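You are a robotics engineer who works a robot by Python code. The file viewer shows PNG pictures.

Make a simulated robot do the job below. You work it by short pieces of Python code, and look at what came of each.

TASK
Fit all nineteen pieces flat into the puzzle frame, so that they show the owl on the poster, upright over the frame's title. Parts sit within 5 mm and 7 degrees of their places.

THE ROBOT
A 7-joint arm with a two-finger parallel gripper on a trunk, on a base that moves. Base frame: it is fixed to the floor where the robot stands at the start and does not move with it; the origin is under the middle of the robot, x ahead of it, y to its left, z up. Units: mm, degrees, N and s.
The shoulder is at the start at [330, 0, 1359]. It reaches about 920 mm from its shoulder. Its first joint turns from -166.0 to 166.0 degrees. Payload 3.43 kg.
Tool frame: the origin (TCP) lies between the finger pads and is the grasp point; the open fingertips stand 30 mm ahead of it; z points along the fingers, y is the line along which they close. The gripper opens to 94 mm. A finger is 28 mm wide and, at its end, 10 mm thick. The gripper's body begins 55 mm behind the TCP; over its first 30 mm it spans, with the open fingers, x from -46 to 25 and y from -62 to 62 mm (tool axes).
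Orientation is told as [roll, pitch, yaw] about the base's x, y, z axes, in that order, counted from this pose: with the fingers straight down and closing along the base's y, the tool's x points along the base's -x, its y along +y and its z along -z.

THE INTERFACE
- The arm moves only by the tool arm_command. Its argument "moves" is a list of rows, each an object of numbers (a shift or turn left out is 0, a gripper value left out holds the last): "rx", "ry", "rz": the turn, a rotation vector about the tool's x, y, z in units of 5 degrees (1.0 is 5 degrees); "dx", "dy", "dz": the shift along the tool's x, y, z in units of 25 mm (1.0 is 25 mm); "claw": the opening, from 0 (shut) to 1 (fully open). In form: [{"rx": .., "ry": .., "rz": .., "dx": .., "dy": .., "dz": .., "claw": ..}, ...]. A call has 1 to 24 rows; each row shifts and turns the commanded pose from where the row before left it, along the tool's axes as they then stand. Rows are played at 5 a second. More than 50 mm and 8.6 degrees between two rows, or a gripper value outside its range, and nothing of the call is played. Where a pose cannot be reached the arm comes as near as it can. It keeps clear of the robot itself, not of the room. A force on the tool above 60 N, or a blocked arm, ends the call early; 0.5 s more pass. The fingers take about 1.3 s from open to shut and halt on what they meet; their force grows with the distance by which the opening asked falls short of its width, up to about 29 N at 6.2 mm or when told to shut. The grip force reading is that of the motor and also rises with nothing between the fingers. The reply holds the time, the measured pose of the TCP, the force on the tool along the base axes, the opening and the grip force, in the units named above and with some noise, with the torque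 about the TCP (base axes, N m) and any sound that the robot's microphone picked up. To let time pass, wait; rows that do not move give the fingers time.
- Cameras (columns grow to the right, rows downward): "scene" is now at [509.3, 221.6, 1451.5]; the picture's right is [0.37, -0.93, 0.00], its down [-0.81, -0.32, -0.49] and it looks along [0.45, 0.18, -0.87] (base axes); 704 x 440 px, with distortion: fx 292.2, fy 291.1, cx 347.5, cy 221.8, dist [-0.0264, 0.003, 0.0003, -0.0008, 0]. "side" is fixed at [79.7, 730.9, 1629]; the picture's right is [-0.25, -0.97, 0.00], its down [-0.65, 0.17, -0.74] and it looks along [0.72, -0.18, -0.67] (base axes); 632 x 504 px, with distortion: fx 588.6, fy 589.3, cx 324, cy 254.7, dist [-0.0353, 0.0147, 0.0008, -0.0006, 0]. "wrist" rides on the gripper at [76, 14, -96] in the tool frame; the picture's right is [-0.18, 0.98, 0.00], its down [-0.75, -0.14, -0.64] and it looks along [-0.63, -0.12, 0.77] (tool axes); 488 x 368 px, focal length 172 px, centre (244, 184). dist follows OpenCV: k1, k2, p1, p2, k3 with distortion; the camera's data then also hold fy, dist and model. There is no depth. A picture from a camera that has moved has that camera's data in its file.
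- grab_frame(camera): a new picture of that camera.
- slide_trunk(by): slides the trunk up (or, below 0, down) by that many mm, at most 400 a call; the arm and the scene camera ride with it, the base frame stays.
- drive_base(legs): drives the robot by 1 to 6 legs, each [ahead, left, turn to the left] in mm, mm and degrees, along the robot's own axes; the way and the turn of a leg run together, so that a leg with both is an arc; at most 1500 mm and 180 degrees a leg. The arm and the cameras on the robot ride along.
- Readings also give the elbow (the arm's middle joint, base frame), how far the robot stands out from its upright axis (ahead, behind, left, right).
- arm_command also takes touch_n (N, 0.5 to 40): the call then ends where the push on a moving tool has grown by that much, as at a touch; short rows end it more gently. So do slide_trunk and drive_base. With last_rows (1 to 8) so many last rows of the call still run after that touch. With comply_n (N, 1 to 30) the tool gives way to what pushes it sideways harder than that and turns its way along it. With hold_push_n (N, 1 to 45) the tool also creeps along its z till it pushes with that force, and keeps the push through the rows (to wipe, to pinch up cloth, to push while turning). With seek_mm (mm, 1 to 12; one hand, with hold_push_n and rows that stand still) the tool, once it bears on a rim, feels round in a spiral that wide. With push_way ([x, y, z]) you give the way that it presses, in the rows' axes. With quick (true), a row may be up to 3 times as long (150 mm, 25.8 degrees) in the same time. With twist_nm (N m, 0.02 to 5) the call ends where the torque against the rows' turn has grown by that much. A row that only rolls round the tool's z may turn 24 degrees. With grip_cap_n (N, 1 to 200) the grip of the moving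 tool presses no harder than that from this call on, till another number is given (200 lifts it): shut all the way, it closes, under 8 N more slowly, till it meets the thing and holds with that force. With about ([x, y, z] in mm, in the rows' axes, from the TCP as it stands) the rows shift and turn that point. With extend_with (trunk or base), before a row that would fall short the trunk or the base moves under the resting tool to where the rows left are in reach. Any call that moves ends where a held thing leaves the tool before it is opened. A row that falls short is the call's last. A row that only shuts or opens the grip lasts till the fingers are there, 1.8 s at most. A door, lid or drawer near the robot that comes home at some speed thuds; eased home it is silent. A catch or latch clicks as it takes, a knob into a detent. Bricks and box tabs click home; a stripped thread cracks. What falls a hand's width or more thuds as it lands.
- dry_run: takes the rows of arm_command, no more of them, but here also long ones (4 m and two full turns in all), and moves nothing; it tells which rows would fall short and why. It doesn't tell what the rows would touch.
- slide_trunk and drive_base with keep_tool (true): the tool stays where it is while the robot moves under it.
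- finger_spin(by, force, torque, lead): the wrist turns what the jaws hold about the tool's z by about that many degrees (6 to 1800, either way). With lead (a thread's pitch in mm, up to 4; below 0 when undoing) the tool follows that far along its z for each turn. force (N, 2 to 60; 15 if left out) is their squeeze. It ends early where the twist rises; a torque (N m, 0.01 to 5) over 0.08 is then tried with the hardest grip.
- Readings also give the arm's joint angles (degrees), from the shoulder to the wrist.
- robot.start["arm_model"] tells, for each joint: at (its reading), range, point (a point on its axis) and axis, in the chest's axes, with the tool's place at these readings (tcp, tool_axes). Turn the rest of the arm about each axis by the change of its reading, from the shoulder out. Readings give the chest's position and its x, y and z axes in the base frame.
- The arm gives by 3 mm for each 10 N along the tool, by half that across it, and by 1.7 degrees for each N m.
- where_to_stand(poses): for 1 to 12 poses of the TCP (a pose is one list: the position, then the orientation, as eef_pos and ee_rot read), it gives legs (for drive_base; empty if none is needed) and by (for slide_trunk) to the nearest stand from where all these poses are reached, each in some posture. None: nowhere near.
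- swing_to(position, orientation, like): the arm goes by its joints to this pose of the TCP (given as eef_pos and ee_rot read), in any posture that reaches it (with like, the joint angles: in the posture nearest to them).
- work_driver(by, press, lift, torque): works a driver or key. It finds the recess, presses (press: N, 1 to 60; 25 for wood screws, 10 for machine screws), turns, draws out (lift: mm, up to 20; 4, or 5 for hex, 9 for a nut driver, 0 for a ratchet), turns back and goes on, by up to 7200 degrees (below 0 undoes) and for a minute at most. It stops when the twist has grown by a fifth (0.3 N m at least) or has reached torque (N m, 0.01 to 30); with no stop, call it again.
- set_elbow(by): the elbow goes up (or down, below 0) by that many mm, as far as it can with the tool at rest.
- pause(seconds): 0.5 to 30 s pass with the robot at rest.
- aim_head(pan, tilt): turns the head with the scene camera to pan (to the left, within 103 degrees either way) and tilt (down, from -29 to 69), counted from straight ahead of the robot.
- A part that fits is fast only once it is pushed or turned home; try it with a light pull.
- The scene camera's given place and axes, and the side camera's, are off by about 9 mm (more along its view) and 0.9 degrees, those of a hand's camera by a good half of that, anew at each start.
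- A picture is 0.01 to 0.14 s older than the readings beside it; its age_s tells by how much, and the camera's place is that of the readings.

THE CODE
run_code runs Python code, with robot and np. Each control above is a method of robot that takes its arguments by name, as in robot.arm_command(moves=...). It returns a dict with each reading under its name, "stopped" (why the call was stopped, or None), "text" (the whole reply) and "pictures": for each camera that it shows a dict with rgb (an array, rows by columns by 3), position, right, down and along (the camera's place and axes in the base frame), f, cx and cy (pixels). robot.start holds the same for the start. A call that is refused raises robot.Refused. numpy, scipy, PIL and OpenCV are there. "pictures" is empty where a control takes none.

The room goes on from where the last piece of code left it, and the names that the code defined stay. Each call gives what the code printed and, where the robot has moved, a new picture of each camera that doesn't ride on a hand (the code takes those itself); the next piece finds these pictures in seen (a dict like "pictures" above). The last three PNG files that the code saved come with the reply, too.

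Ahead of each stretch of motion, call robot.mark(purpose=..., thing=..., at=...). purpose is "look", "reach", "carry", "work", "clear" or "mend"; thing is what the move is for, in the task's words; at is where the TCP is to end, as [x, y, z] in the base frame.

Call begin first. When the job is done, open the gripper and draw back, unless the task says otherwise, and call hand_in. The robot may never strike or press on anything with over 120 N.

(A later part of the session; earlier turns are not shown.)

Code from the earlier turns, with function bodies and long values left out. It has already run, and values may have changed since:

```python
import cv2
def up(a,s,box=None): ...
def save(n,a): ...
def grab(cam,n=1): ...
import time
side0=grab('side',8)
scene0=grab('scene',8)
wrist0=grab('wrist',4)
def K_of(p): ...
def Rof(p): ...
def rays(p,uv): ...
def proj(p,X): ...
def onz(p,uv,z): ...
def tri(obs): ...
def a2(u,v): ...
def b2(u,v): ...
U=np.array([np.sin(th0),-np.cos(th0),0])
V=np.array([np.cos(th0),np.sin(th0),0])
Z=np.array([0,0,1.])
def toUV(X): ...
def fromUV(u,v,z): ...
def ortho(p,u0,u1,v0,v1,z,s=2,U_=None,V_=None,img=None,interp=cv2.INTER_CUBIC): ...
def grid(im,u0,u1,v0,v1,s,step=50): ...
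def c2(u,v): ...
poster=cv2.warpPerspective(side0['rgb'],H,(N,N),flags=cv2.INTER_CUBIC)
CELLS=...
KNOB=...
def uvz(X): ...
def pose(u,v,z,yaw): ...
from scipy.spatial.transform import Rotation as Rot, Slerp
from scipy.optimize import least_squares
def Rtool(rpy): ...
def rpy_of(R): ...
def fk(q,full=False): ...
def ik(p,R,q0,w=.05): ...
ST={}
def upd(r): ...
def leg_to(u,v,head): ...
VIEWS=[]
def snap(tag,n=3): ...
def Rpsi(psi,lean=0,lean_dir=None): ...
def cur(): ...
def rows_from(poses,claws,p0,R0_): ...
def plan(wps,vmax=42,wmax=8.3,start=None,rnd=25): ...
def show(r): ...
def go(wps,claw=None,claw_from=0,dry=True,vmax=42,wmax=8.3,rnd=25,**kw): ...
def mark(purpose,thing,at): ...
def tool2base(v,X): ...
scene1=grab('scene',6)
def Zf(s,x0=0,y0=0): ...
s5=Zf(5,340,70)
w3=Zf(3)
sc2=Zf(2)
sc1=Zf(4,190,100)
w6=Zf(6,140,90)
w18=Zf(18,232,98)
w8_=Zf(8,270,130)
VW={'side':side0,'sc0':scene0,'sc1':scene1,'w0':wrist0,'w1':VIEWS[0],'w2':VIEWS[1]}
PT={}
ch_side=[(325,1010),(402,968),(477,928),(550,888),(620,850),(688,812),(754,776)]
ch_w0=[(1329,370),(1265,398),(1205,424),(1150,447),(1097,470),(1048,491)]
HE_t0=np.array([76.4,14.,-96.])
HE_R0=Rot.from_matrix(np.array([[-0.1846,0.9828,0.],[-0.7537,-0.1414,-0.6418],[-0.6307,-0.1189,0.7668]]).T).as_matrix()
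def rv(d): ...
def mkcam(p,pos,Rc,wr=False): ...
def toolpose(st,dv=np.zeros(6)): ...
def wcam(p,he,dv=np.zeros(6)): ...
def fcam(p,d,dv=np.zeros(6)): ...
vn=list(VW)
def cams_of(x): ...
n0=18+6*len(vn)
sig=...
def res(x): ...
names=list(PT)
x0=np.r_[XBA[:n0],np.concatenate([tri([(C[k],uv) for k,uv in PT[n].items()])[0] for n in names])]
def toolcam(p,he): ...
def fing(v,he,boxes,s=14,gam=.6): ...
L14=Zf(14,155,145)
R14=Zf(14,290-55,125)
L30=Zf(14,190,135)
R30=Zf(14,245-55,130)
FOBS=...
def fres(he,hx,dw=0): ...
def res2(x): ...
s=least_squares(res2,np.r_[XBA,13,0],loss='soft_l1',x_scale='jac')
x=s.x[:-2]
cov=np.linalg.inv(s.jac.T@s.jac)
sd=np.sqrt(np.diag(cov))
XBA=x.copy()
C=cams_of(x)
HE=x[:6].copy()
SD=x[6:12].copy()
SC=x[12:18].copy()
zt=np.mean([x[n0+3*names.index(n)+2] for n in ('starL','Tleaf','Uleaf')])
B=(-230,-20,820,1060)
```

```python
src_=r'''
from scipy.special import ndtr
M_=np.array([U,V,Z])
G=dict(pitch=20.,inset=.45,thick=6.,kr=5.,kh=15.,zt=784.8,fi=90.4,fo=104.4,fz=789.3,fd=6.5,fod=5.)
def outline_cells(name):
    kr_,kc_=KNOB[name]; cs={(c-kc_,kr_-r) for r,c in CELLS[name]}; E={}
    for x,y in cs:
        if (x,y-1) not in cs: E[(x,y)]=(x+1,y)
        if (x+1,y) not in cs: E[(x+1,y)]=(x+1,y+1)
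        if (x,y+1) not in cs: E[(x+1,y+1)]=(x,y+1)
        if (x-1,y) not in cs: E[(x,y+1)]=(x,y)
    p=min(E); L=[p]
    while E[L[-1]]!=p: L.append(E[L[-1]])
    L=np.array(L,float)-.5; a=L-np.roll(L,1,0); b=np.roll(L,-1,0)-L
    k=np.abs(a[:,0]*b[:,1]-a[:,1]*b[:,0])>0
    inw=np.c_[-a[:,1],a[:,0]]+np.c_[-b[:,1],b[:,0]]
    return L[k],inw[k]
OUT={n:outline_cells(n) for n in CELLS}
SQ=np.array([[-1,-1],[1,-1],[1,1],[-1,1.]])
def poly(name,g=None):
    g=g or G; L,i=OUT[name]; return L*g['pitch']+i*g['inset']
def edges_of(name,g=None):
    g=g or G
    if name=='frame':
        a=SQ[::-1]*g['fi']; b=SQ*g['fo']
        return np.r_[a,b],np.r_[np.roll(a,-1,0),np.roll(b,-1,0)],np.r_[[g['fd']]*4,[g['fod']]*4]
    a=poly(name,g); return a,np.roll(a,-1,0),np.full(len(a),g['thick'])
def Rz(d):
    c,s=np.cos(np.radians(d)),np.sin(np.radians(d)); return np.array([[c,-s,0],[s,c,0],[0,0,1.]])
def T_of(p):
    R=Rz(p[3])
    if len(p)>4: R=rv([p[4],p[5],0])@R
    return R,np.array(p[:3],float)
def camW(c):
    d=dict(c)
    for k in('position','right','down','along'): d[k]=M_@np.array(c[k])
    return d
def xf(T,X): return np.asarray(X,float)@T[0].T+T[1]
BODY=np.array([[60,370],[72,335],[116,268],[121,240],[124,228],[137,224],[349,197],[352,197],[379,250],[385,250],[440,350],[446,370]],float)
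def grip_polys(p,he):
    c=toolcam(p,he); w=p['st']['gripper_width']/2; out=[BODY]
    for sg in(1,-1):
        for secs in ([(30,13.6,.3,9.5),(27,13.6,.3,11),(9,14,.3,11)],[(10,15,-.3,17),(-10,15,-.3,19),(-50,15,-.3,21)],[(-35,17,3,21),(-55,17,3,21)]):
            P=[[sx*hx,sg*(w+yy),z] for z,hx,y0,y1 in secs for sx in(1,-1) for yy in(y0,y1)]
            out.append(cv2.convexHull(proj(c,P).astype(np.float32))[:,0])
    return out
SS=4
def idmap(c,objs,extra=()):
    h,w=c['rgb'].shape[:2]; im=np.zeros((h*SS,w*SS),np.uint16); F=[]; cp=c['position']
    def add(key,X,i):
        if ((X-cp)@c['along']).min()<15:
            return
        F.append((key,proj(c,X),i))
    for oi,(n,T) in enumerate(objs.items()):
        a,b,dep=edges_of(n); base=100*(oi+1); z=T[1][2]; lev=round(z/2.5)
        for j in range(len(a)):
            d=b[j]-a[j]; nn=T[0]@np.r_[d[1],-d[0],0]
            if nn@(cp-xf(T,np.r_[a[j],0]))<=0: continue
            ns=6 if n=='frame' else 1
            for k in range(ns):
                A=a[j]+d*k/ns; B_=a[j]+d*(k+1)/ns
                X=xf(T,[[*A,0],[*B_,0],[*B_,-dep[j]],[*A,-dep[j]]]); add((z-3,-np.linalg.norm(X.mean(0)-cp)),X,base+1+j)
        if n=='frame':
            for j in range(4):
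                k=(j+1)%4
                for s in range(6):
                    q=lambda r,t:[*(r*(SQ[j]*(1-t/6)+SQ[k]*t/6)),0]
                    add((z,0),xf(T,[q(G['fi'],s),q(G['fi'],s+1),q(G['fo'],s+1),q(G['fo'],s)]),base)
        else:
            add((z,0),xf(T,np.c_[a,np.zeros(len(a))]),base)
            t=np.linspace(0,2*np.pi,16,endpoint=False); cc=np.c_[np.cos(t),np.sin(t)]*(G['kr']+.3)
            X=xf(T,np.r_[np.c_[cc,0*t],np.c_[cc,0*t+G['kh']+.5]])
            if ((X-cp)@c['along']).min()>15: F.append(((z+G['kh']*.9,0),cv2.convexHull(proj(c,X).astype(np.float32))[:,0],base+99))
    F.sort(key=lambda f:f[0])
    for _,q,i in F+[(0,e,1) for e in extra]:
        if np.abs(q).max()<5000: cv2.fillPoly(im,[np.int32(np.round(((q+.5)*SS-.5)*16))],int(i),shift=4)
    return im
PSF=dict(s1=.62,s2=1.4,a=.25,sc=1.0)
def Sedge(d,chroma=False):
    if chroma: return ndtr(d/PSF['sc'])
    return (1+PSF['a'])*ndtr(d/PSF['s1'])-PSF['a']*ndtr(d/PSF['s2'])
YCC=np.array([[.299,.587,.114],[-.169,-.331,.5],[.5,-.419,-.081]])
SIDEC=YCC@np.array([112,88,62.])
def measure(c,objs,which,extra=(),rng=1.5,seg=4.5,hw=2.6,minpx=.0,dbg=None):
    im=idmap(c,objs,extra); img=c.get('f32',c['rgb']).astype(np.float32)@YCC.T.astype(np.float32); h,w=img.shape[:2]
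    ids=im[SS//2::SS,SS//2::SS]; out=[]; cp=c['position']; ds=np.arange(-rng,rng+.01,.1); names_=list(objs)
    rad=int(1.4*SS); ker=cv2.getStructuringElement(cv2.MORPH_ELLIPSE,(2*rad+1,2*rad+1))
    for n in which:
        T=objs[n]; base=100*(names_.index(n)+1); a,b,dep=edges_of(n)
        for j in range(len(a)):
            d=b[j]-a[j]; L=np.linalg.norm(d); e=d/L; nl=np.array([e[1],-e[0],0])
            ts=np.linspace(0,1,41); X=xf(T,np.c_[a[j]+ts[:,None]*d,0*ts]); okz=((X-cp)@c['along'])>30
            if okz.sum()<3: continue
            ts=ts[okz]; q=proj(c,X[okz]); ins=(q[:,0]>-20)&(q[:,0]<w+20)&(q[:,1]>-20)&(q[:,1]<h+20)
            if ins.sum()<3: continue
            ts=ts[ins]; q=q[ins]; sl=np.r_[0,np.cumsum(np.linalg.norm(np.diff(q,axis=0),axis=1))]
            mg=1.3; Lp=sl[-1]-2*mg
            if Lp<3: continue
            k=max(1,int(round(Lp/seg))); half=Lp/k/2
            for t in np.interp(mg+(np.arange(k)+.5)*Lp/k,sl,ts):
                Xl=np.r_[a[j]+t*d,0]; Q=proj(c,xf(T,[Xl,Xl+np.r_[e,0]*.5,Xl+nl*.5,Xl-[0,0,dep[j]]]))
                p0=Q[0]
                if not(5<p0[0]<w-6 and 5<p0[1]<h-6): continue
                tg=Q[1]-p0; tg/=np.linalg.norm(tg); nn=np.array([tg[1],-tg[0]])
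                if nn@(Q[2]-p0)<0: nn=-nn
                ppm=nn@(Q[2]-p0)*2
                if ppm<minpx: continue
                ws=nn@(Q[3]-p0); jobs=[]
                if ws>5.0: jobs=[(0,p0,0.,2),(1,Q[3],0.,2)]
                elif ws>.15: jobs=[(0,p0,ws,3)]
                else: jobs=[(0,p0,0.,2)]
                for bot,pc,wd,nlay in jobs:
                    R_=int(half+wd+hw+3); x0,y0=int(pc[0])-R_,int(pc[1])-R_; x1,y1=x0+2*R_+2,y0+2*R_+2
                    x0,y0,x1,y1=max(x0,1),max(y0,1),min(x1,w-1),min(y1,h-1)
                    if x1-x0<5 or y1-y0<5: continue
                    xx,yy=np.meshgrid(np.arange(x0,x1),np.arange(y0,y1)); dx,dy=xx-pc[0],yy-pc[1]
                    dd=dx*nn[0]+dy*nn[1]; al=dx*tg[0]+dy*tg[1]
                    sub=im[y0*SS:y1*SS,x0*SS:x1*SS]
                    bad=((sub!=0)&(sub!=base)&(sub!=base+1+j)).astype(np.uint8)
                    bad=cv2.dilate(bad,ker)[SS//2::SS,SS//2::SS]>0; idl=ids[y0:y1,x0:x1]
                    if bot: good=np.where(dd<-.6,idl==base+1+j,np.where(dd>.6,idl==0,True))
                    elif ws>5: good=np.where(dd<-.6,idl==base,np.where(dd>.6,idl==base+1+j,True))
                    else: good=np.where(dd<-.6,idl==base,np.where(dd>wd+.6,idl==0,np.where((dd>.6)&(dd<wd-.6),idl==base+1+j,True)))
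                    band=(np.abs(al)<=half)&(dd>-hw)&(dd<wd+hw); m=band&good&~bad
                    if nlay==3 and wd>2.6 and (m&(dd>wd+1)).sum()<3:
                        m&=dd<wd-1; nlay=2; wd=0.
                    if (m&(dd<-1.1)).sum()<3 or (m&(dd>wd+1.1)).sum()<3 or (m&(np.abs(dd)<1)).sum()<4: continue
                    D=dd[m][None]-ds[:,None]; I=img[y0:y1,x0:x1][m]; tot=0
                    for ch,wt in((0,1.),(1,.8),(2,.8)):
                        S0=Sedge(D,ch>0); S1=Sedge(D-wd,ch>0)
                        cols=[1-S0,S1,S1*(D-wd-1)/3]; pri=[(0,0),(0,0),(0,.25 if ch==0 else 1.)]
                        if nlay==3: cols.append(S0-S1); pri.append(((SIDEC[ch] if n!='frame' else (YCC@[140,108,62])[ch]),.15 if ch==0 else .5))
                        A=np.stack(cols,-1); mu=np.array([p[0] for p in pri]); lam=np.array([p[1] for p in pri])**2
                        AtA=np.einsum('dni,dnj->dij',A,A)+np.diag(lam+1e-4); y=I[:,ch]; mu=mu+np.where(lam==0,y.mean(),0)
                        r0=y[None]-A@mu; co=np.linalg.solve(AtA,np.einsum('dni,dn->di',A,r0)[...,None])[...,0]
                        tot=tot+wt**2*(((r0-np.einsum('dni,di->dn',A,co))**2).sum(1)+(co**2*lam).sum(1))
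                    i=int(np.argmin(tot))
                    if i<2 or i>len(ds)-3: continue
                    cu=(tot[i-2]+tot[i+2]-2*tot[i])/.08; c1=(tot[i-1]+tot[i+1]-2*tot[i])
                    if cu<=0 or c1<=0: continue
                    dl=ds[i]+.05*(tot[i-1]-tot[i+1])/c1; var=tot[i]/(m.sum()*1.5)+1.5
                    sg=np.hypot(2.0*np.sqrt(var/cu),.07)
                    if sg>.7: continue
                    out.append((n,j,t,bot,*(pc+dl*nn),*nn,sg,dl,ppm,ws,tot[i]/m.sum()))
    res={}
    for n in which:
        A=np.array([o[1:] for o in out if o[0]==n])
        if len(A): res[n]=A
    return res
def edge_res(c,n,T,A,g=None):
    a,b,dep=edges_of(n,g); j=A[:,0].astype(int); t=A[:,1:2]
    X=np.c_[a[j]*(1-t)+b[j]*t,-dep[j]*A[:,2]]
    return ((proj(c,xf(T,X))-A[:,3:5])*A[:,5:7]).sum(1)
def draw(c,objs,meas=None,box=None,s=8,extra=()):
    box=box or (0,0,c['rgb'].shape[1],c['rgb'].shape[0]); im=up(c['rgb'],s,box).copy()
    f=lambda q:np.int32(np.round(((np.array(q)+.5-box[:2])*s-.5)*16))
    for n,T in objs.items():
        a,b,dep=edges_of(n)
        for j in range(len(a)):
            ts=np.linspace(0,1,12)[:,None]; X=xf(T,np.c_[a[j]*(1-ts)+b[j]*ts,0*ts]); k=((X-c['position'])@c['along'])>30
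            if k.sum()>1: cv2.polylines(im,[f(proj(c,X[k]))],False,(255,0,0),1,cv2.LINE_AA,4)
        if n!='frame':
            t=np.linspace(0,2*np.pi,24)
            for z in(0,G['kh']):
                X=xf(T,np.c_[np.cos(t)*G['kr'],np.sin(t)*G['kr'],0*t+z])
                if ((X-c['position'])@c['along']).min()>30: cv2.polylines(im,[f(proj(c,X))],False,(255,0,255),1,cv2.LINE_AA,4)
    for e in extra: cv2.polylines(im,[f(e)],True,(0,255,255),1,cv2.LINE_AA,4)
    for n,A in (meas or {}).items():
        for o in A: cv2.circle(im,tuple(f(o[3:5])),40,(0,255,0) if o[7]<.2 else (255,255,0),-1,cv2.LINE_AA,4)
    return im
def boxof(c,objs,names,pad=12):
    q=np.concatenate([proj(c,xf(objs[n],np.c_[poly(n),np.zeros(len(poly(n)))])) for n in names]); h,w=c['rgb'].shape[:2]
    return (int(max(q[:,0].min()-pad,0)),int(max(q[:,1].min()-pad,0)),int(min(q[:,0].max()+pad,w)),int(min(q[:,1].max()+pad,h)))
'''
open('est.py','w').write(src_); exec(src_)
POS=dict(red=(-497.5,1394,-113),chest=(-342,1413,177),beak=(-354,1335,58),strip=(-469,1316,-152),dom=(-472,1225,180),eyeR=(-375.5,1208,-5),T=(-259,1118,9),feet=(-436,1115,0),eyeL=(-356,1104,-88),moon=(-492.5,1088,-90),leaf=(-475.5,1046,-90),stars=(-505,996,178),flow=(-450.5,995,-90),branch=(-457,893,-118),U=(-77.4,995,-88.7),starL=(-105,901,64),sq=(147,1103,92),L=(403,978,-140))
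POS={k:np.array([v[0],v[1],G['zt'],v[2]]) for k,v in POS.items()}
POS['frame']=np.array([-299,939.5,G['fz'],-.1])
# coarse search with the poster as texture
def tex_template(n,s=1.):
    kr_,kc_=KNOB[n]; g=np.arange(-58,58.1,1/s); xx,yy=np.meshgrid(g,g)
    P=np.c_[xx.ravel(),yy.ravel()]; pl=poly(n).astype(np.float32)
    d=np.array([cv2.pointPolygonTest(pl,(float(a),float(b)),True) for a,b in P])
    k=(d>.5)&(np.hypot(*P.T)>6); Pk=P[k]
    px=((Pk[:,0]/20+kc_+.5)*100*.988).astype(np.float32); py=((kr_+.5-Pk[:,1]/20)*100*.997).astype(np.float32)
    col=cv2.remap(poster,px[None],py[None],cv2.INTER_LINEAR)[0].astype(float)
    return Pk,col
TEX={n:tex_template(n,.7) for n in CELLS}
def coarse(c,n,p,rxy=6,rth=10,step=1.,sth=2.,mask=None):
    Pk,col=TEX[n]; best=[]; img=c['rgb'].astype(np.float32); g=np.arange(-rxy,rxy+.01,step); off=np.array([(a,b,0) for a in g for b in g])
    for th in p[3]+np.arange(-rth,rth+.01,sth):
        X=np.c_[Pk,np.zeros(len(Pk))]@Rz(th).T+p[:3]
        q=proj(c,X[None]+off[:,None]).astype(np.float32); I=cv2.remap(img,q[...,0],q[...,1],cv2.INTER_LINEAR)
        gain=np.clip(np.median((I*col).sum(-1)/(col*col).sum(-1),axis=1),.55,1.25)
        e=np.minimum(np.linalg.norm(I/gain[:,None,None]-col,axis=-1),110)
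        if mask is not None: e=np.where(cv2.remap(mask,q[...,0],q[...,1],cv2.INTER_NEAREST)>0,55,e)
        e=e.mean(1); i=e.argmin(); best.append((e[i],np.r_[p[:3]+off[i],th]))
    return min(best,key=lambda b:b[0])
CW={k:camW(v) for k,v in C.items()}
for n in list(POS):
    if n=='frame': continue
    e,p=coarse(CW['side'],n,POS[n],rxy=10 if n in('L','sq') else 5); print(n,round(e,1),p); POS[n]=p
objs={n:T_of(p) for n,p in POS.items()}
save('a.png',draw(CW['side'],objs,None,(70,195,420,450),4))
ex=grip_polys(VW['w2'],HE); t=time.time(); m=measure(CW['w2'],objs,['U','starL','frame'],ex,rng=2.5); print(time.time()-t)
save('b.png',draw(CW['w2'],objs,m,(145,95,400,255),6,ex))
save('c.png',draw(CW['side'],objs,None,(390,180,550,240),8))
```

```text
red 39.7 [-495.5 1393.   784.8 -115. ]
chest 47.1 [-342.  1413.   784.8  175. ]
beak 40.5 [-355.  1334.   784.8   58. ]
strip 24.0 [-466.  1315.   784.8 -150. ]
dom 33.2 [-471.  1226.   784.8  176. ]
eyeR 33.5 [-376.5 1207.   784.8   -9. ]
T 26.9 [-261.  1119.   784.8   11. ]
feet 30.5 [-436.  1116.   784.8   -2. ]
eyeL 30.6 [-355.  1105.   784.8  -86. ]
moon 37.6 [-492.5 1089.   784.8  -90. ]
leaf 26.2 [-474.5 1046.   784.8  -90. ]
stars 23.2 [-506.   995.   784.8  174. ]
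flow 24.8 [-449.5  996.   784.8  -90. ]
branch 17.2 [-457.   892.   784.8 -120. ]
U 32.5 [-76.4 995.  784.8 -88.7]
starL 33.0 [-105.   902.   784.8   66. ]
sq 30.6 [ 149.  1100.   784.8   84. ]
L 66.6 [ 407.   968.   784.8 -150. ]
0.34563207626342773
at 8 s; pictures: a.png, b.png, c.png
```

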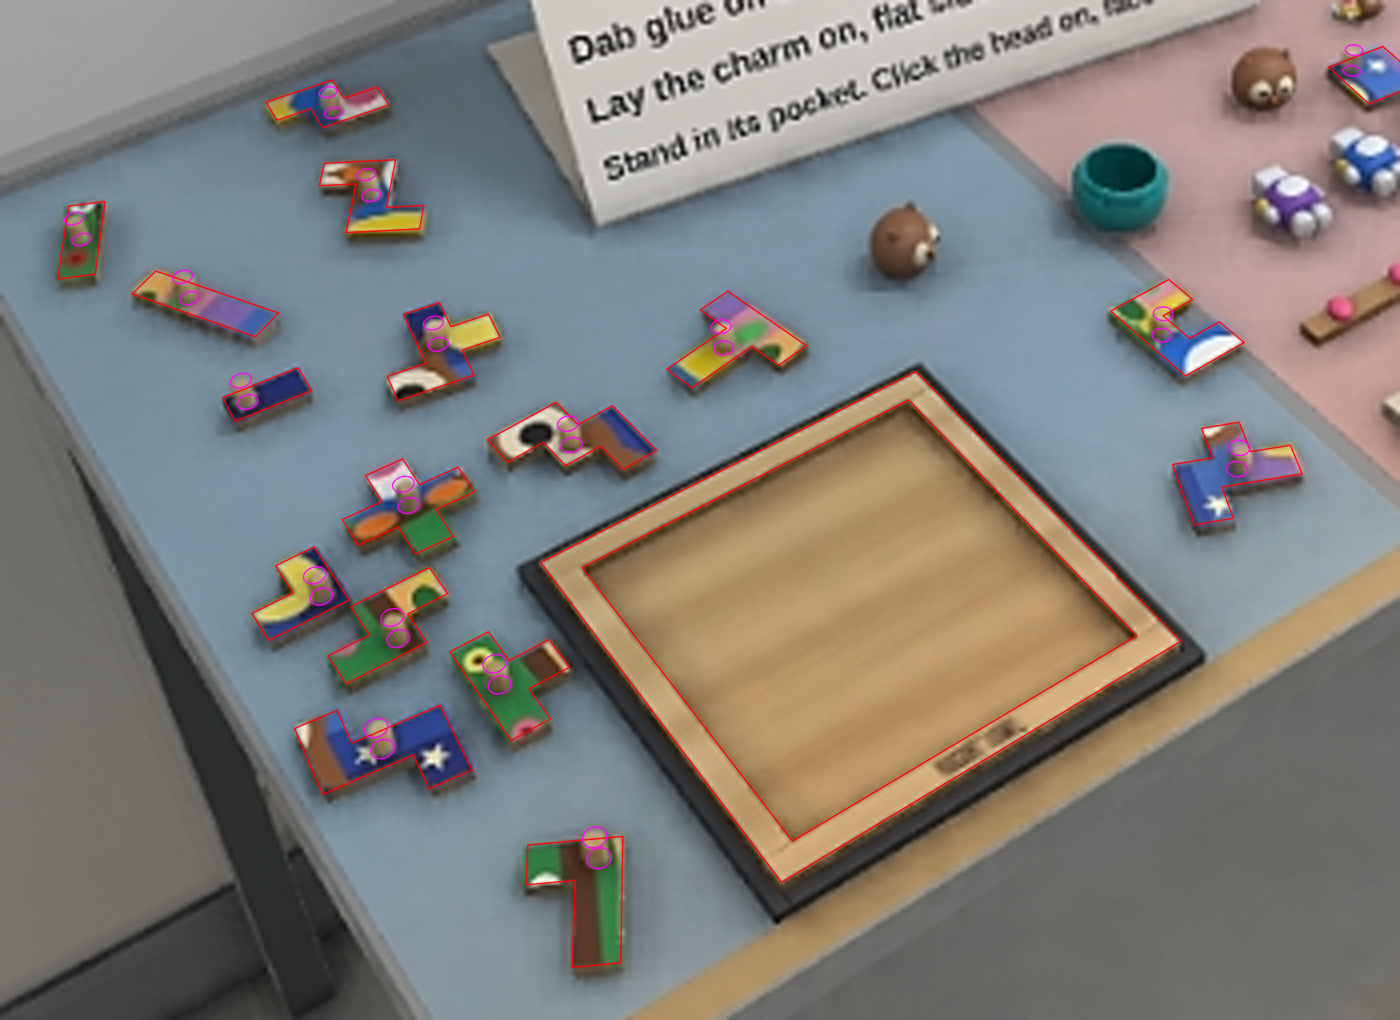

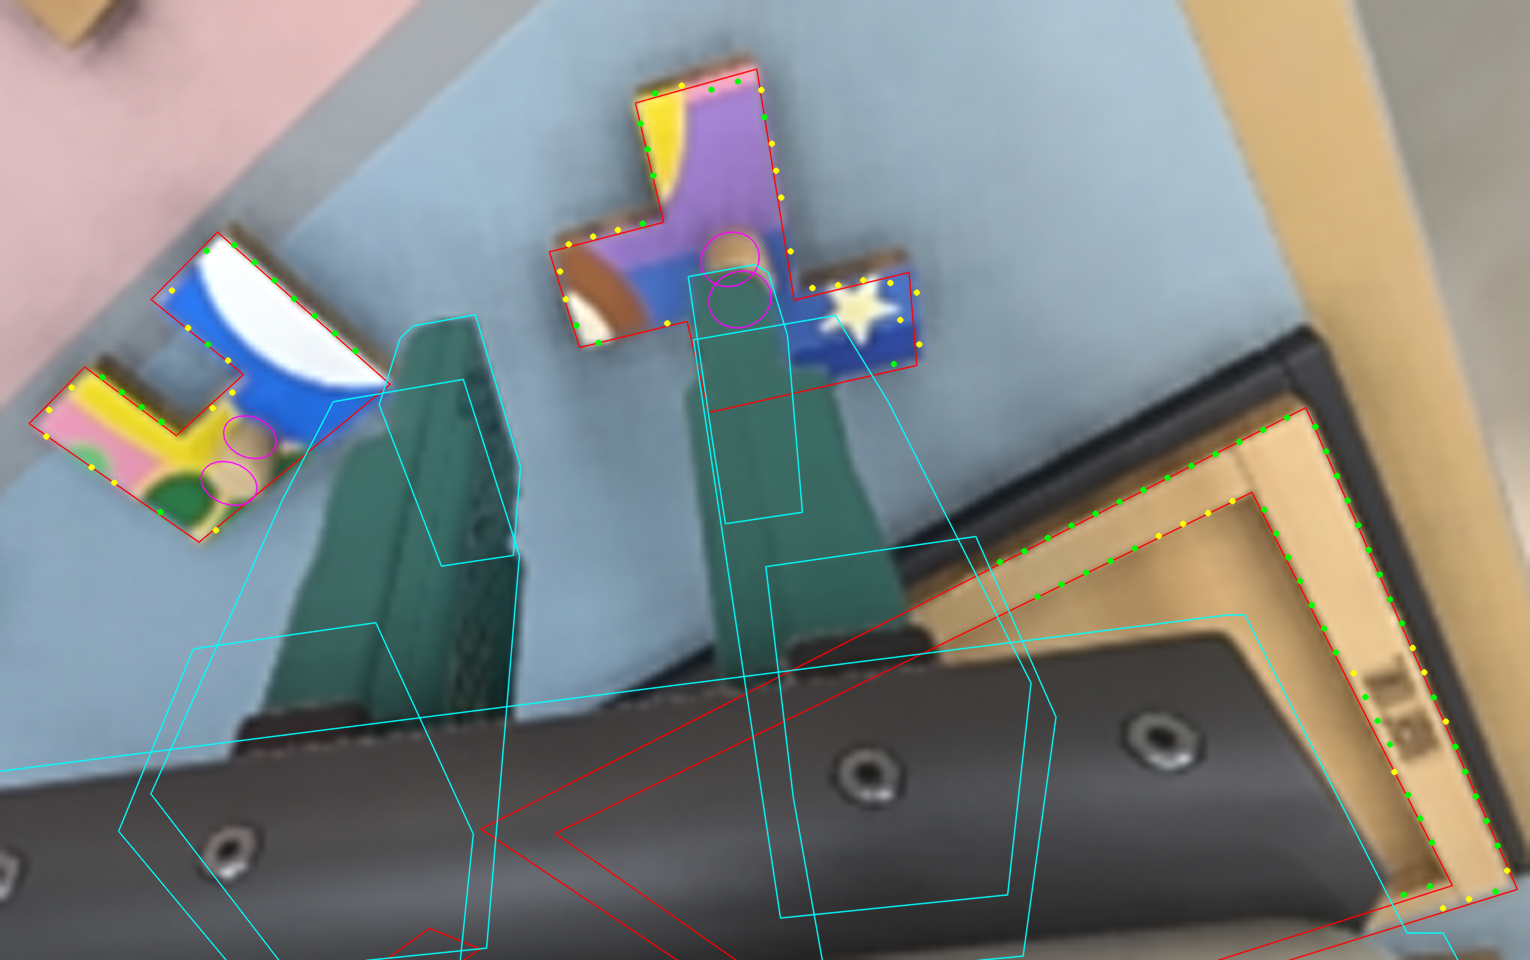

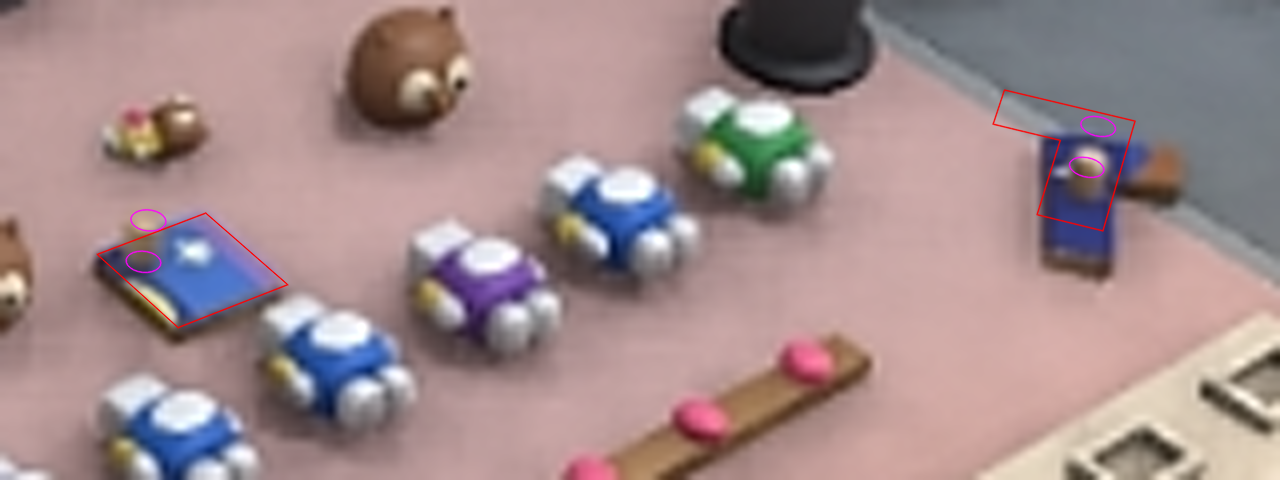

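```python
CELLS['L']=[(0,1),(0,2),(0,3),(1,3)]; KNOB['L']=(0,2); CELLS['dom']=[(0,4),(0,5)]; KNOB['dom']=(0,4)
OUT={n:outline_cells(n) for n in CELLS}; TEX.update({n:tex_template(n,.7) for n in ('L','dom')})
POS['dom'][3]=-2; POS['L']=np.array([392,958,G['zt'],40.])
for n in('L','dom'): e,p=coarse(CW['side'],n,POS[n],rxy=10 if n=='L' else 2); print(n,e,p); POS[n]=p
def grip_polys(p,he):
    c=toolcam(p,he); w=p['st']['gripper_width']/2; out=[BODY]
    for sg in(1,-1):
        for secs in ([(30,13.6,.3,8),(27,13.6,.3,10.5),(2,13.6,.3,10.5)],[(3,14.5,-.6,15.2),(-17,14.5,-.6,15.2),(-50,15,-.6,16)],[(-40,17,5,17),(-55,17,5,17)]):
            P=[[sx*hx,sg*(w+yy),z] for z,hx,y0,y1 in secs for sx in(1,-1) for yy in(y0,y1)]
            out.append(cv2.convexHull(proj(c,P).astype(np.float32))[:,0])
    return out
BODY=np.array([[60,370],[72,335],[116,268],[121,250],[137,226],[349,199],[352,200],[379,250],[385,250],[440,350],[446,370]],float)
objs={n:T_of(p) for n,p in POS.items()}
ex=grip_polys(VW['w2'],HE)
for s1,a_,s2,sc in [(.62,.25,1.4,1.),(.5,.25,1.4,1.),(.75,.25,1.4,1.),(.62,0,1.4,1.),(.62,.5,1.4,1.),(.62,.25,1.4,.8),(.62,.25,1.4,.65),(.5,.1,1.4,.8),(.62,.5,1.0,.8)]:
    PSF.update(s1=s1,a=a_,s2=s2,sc=sc); m=measure(CW['w2'],objs,['U','starL','frame'],ex)
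    A=np.concatenate(list(m.values())); print(PSF,len(A),np.median(A[:,-1]),np.exp(np.log(A[:,-1]).mean()),np.median(A[:,7]))
```

```text
L 38.791282175132125 [396.  961.  784.8  40. ]
dom 29.081733479681205 [-471.  1225.   784.8   -2. ]
{'s1': 0.62, 's2': 1.4, 'a': 0.25, 'sc': 1.0} 116 16.028113132434253 20.04717069062508 0.14733044270685292
{'s1': 0.5, 's2': 1.4, 'a': 0.25, 'sc': 1.0} 120 22.172093489261954 25.897925212346596 0.1403249393011684
{'s1': 0.75, 's2': 1.4, 'a': 0.25, 'sc': 1.0} 114 19.698400889783862 22.869905951328377 0.1477741614628878
{'s1': 0.62, 's2': 1.4, 'a': 0, 'sc': 1.0} 115 17.55199749626399 21.57858098309691 0.14515874345124702
{'s1': 0.62, 's2': 1.4, 'a': 0.5, 'sc': 1.0} 117 16.04786313924018 20.873132180421823 0.14580630192857594
{'s1': 0.62, 's2': 1.4, 'a': 0.25, 'sc': 0.8} 117 16.62259049516482 21.15094174901775 0.148628215367937
{'s1': 0.62, 's2': 1.4, 'a': 0.25, 'sc': 0.65} 117 19.076823145090987 22.491910539358482 0.14975335354605374
{'s1': 0.5, 's2': 1.4, 'a': 0.1, 'sc': 0.8} 120 20.337715755503453 25.33408869246801 0.14437030828022368
{'s1': 0.62, 's2': 1.0, 'a': 0.5, 'sc': 0.8} 119 16.7239308304587 22.06143621796517 0.14502005830063155
at 8 s; pictures: none, as the robot has not moved
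```

```python
src2=r'''
GK=['pitch','inset','thick','zt','fi','fo','fz','fd','fod','zf']
def setp(k,val,sig,mu=None):
    PR[k]=np.array(val,float); PM[k]=np.array(val if mu is None else mu,float); PS[k]=np.ones(len(val))*sig
def gdict(P): g=dict(G); g.update(zip(GK,P['g'])); return g
def vcam(vk,P):
    v=VW[vk]
    if vk[0]=='w': return camW(wcam(v,P['he'],P['dv:'+vk]))
    return camW(fcam(v,P['side' if vk.startswith('side') else 'scene'],P['dv:'+vk]))
def vkeys(vk): return ['he' if vk[0]=='w' else ('side' if vk.startswith('side') else 'scene'),'dv:'+vk]
RH=np.diag([-1.,1,-1])@np.array([[0,1,0],[-1,0,0],[0,0,1.]])   # level piece axes -> tool axes for psi=0
def hand_T(p): return RH@rv([p[4],p[5],0])@Rz(p[3]),np.array(p[:3])
def oT(ok,vk,P,g):
    p=P[ok]
    if ok=='frame': return Rz(p[2]),np.array([p[0],p[1],g['fz']])
    kind=ok.split('@')[1][0]
    if kind=='t': return Rz(p[2]),np.array([p[0],p[1],g['zt']])
    if kind=='f': return Rz(p[2]),np.array([p[0],p[1],g['zf']])
    if kind=='x': return T_of(p)
    tp,R=toolpose(VW[vk]['st'],P['dv:'+vk]); Rh,th=hand_T(p)
    return M_@R@Rh,M_@(tp+R@th)
def blocks_for(vks,only=None):
    B=[]
    for vk in vks:
        for ok,A in MEAS.get(vk,{}).items():
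            if only is not None and ok not in only: continue
            def f(P,vk=vk,ok=ok,A=A):
                g=gdict(P)
                if vk[0]!='w': g.update(GFIX); g['inset']+=P['bias'][0 if vk.startswith('side') else 1]
                sg=A[:,7]*(1.3 if vk[0]=='w' else 2.)*(1.5 if ok=='frame' else 1)
                return edge_res(vcam(vk,P),ok.split('@')[0],oT(ok,vk,P,g),A,g)/sg
            B.append((f,vkeys(vk)+['g',ok]+([] if vk[0]=='w' else ['bias']),(vk,ok)))
    return B
def solve(B,free,its=5,verbose=False,c2=2.0):
    free=[k for k in dict.fromkeys(free)]; idx={}; n=0
    for k in free: idx[k]=slice(n,n+len(PR[k])); n+=len(PR[k])
    for it in range(its):
        H=np.zeros((n,n)); gv=np.zeros(n)
        for k in free:
            w=1/PS[k]**2; H[idx[k],idx[k]]+=np.diag(w); gv[idx[k]]+=w*(PR[k]-PM[k])
        for f,keys,_ in B:
            keys=[k for k in dict.fromkeys(keys) if k in idx]
            if not keys: continue
            r=f(PR); J=[]; ii=[]
            for k in keys:
                for a in range(len(PR[k])):
                    o=PR[k][a]; PR[k][a]=o+1e-3; J.append((f(PR)-r)/1e-3); PR[k][a]=o; ii.append(idx[k].start+a)
            J=np.array(J).T; cc=c2*(3 if it==0 and its>3 else 1); w=1/(1+(r/cc)**2); ii=np.array(ii)
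            H[np.ix_(ii,ii)]+=J.T@(J*w[:,None]); gv[ii]+=J.T@(w*r)
        dx=-np.linalg.solve(H,gv)
        for k in free: PR[k]+=dx[idx[k]]
        if verbose: print(it,np.abs(dx).max())
        if np.abs(dx).max()<.004 and it>0: break
    G.update(gdict(PR)); sd=np.sqrt(np.diag(np.linalg.inv(H)))
    return {k:sd[idx[k]] for k in free}
def vobjs(vk): 
    g=gdict(PR); return {ok.split('@')[0]:oT(ok,vk,PR,g) for ok in VW[vk]['inst']}
def vextra(vk): return grip_polys(VW[vk],PR['he']) if vk[0]=='w' else VW[vk].get('mask',[])
def remeasure(vk,rng=1.5,only=None,minpx=None):
    inst={ok.split('@')[0]:ok for ok in VW[vk]['inst']}; c=vcam(vk,PR); ob=vobjs(vk)
    which=[n for n in inst if (only is None or inst[n] in only) and inst[n] not in VW[vk].get('skip',())]
    m=measure(c,ob,which,vextra(vk),rng=rng,minpx=(.45 if vk[0]=='w' else .25) if minpx is None else minpx)
    d=MEAS.setdefault(vk,{})
    for n in which:
        d.pop(inst[n],None)
        if n in m and len(m[n])>=3: d[inst[n]]=m[n]
def vdraw(vk,names=None,s=None,box=None,pad=14,ext=False):
    c=vcam(vk,PR); ob=vobjs(vk); box=box or (boxof(c,ob,names,pad) if names else (0,0,c['rgb'].shape[1],260 if vk[0]=='w' else c['rgb'].shape[0]))
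    s=s or max(2,min(12,int(1400/(box[2]-box[0])),int(1000/(box[3]-box[1]))))
    return draw(c,ob,MEAS.get(vk),box,s,vextra(vk) if ext else ())
def rstats(B):
    return {t:(len(f(PR)),round(float(np.median(np.abs(f(PR)))),2)) for f,_,t in B}
'''
open('est2.py','w').write(src2); exec(src2)
PR={};PM={};PS={};MEAS={}
G['zf']=788.8
GFIX=dict(pitch=20.,inset=.45,thick=6.,fi=90.4,fo=104.4)
setp('g',[G[k] for k in GK],np.array([.1,.3,.5,5,.7,.7,5,1,1.5,5]))
setp('he',HE,np.array([4,4,6,.4,.4,.4]),np.zeros(6)); setp('side',SD,np.array([6,6,9,.6,.6,.6]),np.zeros(6)); setp('scene',SC,np.array([6,6,9,.6,.6,.6]),np.zeros(6))
setp('bias',[0,0],.5); setp('fing',[13.4,.3],np.array([1,.3]),[13.5,0])
DVS=np.array([.3,.3,.3,.1,.1,.1])
for i,k in enumerate(vn): setp('dv:'+k,XBA[18+6*i:24+6*i],DVS if k[0]=='w' else np.array([1,1,1,.1,.1,.1]),np.zeros(6))
for n,p in POS.items(): setp('frame' if n=='frame' else n+'@t',p[[0,1,3]],np.array([10,10,10.]))
NOW={n:(n if n=='frame' else n+'@t') for n in POS}
for k in VW: VW[k]['inst']=list(NOW.values())
VW['sc0']['skip']=['sq@t','L@t']; VW['sc1']['skip']=['U@t','starL@t','L@t','frame']
VW['w0']['skip']=list(NOW.values())
BPT=[]
for j,n in enumerate(names):
    setp('pt:'+n,M_@XBA[n0+3*j:n0+3*j+3],100)
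    for k,uv in PT[n].items(): BPT.append((lambda P,k=k,n=n,uv=uv:(proj(vcam(k,P),P['pt:'+n])-uv)/.4,vkeys(k)+['pt:'+n],(k,n)))
    if n in ('starL','sqstar','Tleaf','Uleaf','Ucorner','star2','pup','yfl','rfl','pk'): BPT.append((lambda P,n=n:np.array([P['pt:'+n][2]-P['g'][3]])/.3,['g','pt:'+n],('z',n)))
BPT.append((lambda P:fres(P['he'],*P['fing'])/.3,['he','fing'],('fing','')))
for rng in (2.,1.2):
    for k in VW: remeasure(k,rng)
    B=blocks_for(VW); t=time.time(); sd=solve(B+BPT,list(PR),its=5); print(time.time()-t)
for k in PR:
    if not k.startswith('pt'): print(k,PR[k],sd[k])
print(rstats(blocks_for(['w1','w2'])))
save('a.png',vdraw('w2',box=(145,95,400,255),ext=True)); save('b.png',vdraw('w1',ext=True)); save('c.png',vdraw('sc1',box=(230,120,450,370)))
```

```text
8.37232494354248
9.61958909034729
g [ 20.04   0.39   6.   783.82  90.87 104.59 789.44   6.5    5.   788.8 ] [0.04 0.05 0.5  0.67 0.15 0.14 0.65 1.   1.5  5.  ]
he [ 3.27  0.51 -7.38  0.11 -0.14  0.34] [0.46 0.26 0.55 0.11 0.09 0.07]
side [-0.71 -2.21  9.62 -0.16  0.37  0.  ] [1.88 1.7  1.3  0.12 0.12 0.12]
scene [-6.4  -3.73 -1.96 -0.59 -0.46 -0.28] [1.24 1.26 1.06 0.11 0.11 0.1 ]
bias [0.08 0.12] [0.08 0.08]
fing [13.47  0.64] [0.14 0.16]
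dv:side [ 0.13 -0.01 -0.03 -0.01  0.01 -0.01] [0.99 0.99 0.99 0.1  0.1  0.1 ]
dv:sc0 [-0.88 -0.6   0.34 -0.07  0.02  0.03] [0.86 0.85 0.85 0.08 0.08 0.07]
dv:sc1 [ 0.53  1.07 -0.27  0.07  0.02 -0.01] [0.87 0.83 0.85 0.08 0.08 0.07]
dv:w0 [-0.01  0.   -0.02 -0.02  0.03  0.  ] [0.3  0.3  0.3  0.08 0.09 0.09]
dv:w1 [-0.04  0.22  0.01 -0.01  0.   -0.09] [0.27 0.27 0.26 0.07 0.08 0.07]
dv:w2 [ 0.08 -0.27  0.    0.03  0.06  0.02] [0.27 0.27 0.26 0.09 0.08 0.07]
red@t [-498.18 1388.96 -113.14] [1.13 1.31 2.84]
chest@t [-342.34 1414.99  184.69] [2.05 1.01 1.81]
beak@t [-359.89 1333.92   56.84] [0.94 1.02 1.38]
strip@t [-468.17 1314.57 -151.02] [1.08 1.07 2.  ]
dom@t [-472.41 1225.05   -3.66] [0.79 1.14 2.73]
eyeR@t [-377.15 1205.95   -9.13] [0.63 0.72 0.78]
T@t [-260.61 1118.71   11.17] [0.54 0.53 0.25]
feet@t [-436.84 1114.58   -1.46] [0.63 0.83 1.04]
eyeL@t [-355.75 1104.05  -87.73] [0.53 0.67 0.67]
moon@t [-492.82 1088.7   -89.7 ] [0.98 0.98 2.07]
leaf@t [-476.08 1045.01  -88.83] [0.64 0.81 0.9 ]
stars@t [-505.84  995.6   173.04] [0.55 0.83 0.78]
flow@t [-452.75  993.25  -86.39] [0.57 1.09 1.85]
branch@t [-458.64  892.82 -118.6 ] [0.56 0.81 0.63]
U@t [-77.65 995.51 -88.64] [0.31 0.38 0.19]
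starL@t [-105.13  901.35   67.02] [0.36 0.36 0.19]
sq@t [ 148.83 1100.18   85.92] [0.5  0.52 0.79]
L@t [398.56 962.94  40.39] [2.54 2.67 9.54]
frame [-299.73  939.16   -0.09] [0.42 0.51 0.09]
{('w1', 'T@t'): (24, 0.38), ('w1', 'U@t'): (16, 0.21), ('w1', 'sq@t'): (16, 0.71), ('w1', 'frame'): (21, 0.2), ('w2', 'U@t'): (25, 0.28), ('w2', 'starL@t'): (33, 0.32), ('w2', 'frame'): (57, 0.35)}
at 8 s; pictures: a.png, b.png, c.png
```

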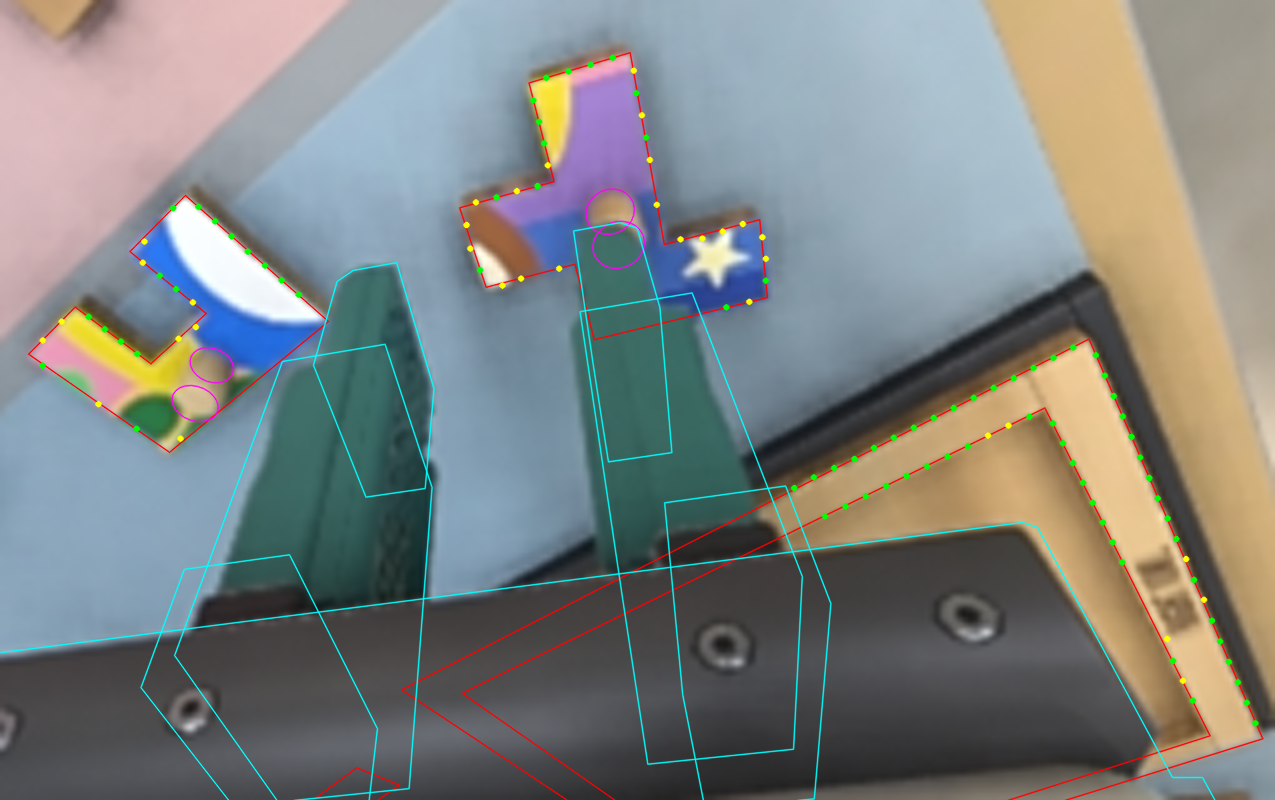

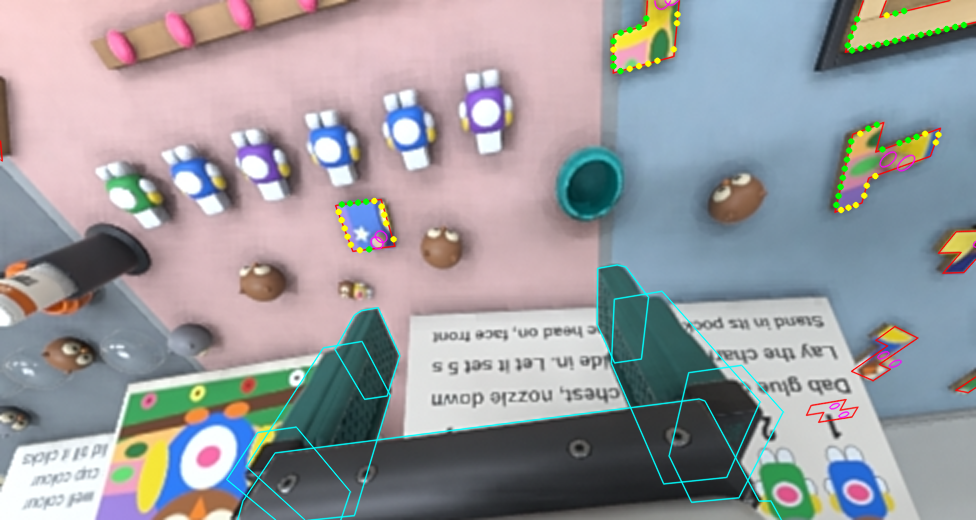

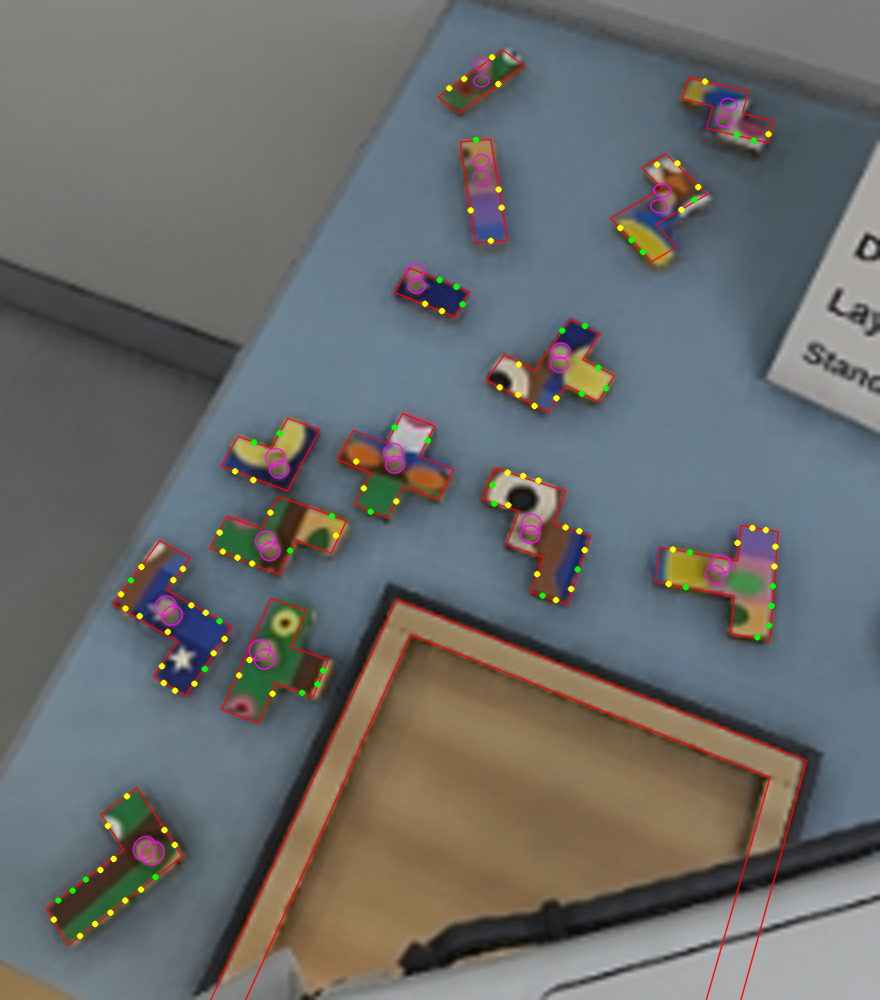

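```python
for k in ('side','sc0','sc1'):
    MEAS[k]={o:A for o,A in MEAS[k].items() if o=='frame'}; VW[k]['skip']=VW[k].get('skip',[])+[o for o in NOW.values() if o!='frame']
sd=solve(blocks_for(VW)+BPT,list(PR),its=4); print(PR['g'],PR['he'],PR['starL@t'])
cs,c1=vcam('side',PR),vcam('sc1',PR)
for n,p in POS.items():
    if n in('frame','starL','U','T','sq'): continue
    p=p.copy(); p[2]=G['zt']; e,a=coarse(cs,n,p,rxy=3,rth=4,step=.5,sth=1); b=a if n=='L' else coarse(c1,n,p,rxy=3,rth=4,step=.5,sth=1)[1]
    print(n,a,b-a); setp(n+'@t',((a+b)/2)[[0,1,3]],np.array([3,3,4.]))
NV=[2]
def view(n=3):
    p=grab('wrist',n); p['st']=dict(ST); NV[0]+=1; vk=f'w{NV[0]}'; VW[vk]=p; p['inst']=list(NOW.values()); setp('dv:'+vk,np.zeros(6),DVS); return vk
u,v,th=PR['starL@t']; zg=G['zt']+33.5
r=go([(fromUV(u,v,zg+22),th),(fromUV(u,v,zg),th)],claw=24/94,vmax=20,rnd=8)
print(u,v,zg,th+21.6)
vk=view(); remeasure(vk,2.); sd=solve(blocks_for([vk]),['dv:'+vk]); remeasure(vk,1.2); print(PR['dv:'+vk])
save('a.png',vdraw(vk,box=(120,60,420,260),ext=True))
```

```text
[ 20.03   0.39   6.   784.09  90.81 104.53 789.28   6.5    5.   788.8 ] [ 3.3   0.66 -7.52  0.13 -0.19  0.32] [-104.93  901.28   67.01]
red [-496.5  1390.    784.09 -114.  ] [-0.5  1.5  0.   1. ]
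chest [-343.   1410.5   784.09  175.  ] [-0.5  1.5  0.   0. ]
beak [-355.5  1332.    784.09   58.  ] [-1.  1.  0. -1.]
strip [-467.   1313.5   784.09 -150.  ] [-0.5  1.   0.   0. ]
dom [-472.   1224.    784.09   -3.  ] [-0.5 -0.5  0.   3. ]
eyeR [-377.5  1206.    784.09   -9.  ] [ 0.  0.  0. -1.]
feet [-437.   1115.    784.09   -1.  ] [0.5 0.  0.  0. ]
eyeL [-356.   1104.    784.09  -87.  ] [ 0.  -0.5  0.   0. ]
moon [-492.5  1088.5   784.09  -89.  ] [0. 0. 0. 1.]
leaf [-475.5  1045.5   784.09  -91.  ] [ 0.  -0.5  0.  -1. ]
stars [-507.    995.    784.09  174.  ] [ 0.5  0.   0.  -1. ]
flow [-450.5   995.5   784.09  -91.  ] [ 0.5 -0.5  0.   0. ]
branch [-458.    892.    784.09 -120.  ] [0.5 0.  0.  1. ]
L [399.   962.   784.09  40.  ] [0. 0. 0. 0.]
4 rows t 9.1 uvz [-103.85  900.36  818.4 ] rot [-0.1, -0.1, 88.8] F [0.9, 0.1, 0.4] w 23.6 0.1 q [-91.9, 61.6, 122.8, 133.8, -47.4, -89.2, -117.9] elb [-381.   718.9 1055.5]   []
-104.92923212233673 901.2758426151013 817.5882453907251 88.60511040611905
[-0.31  0.61 -0.37  0.06  0.09 -0.04]
at 9 s; pictures: scene, side, a.png
```

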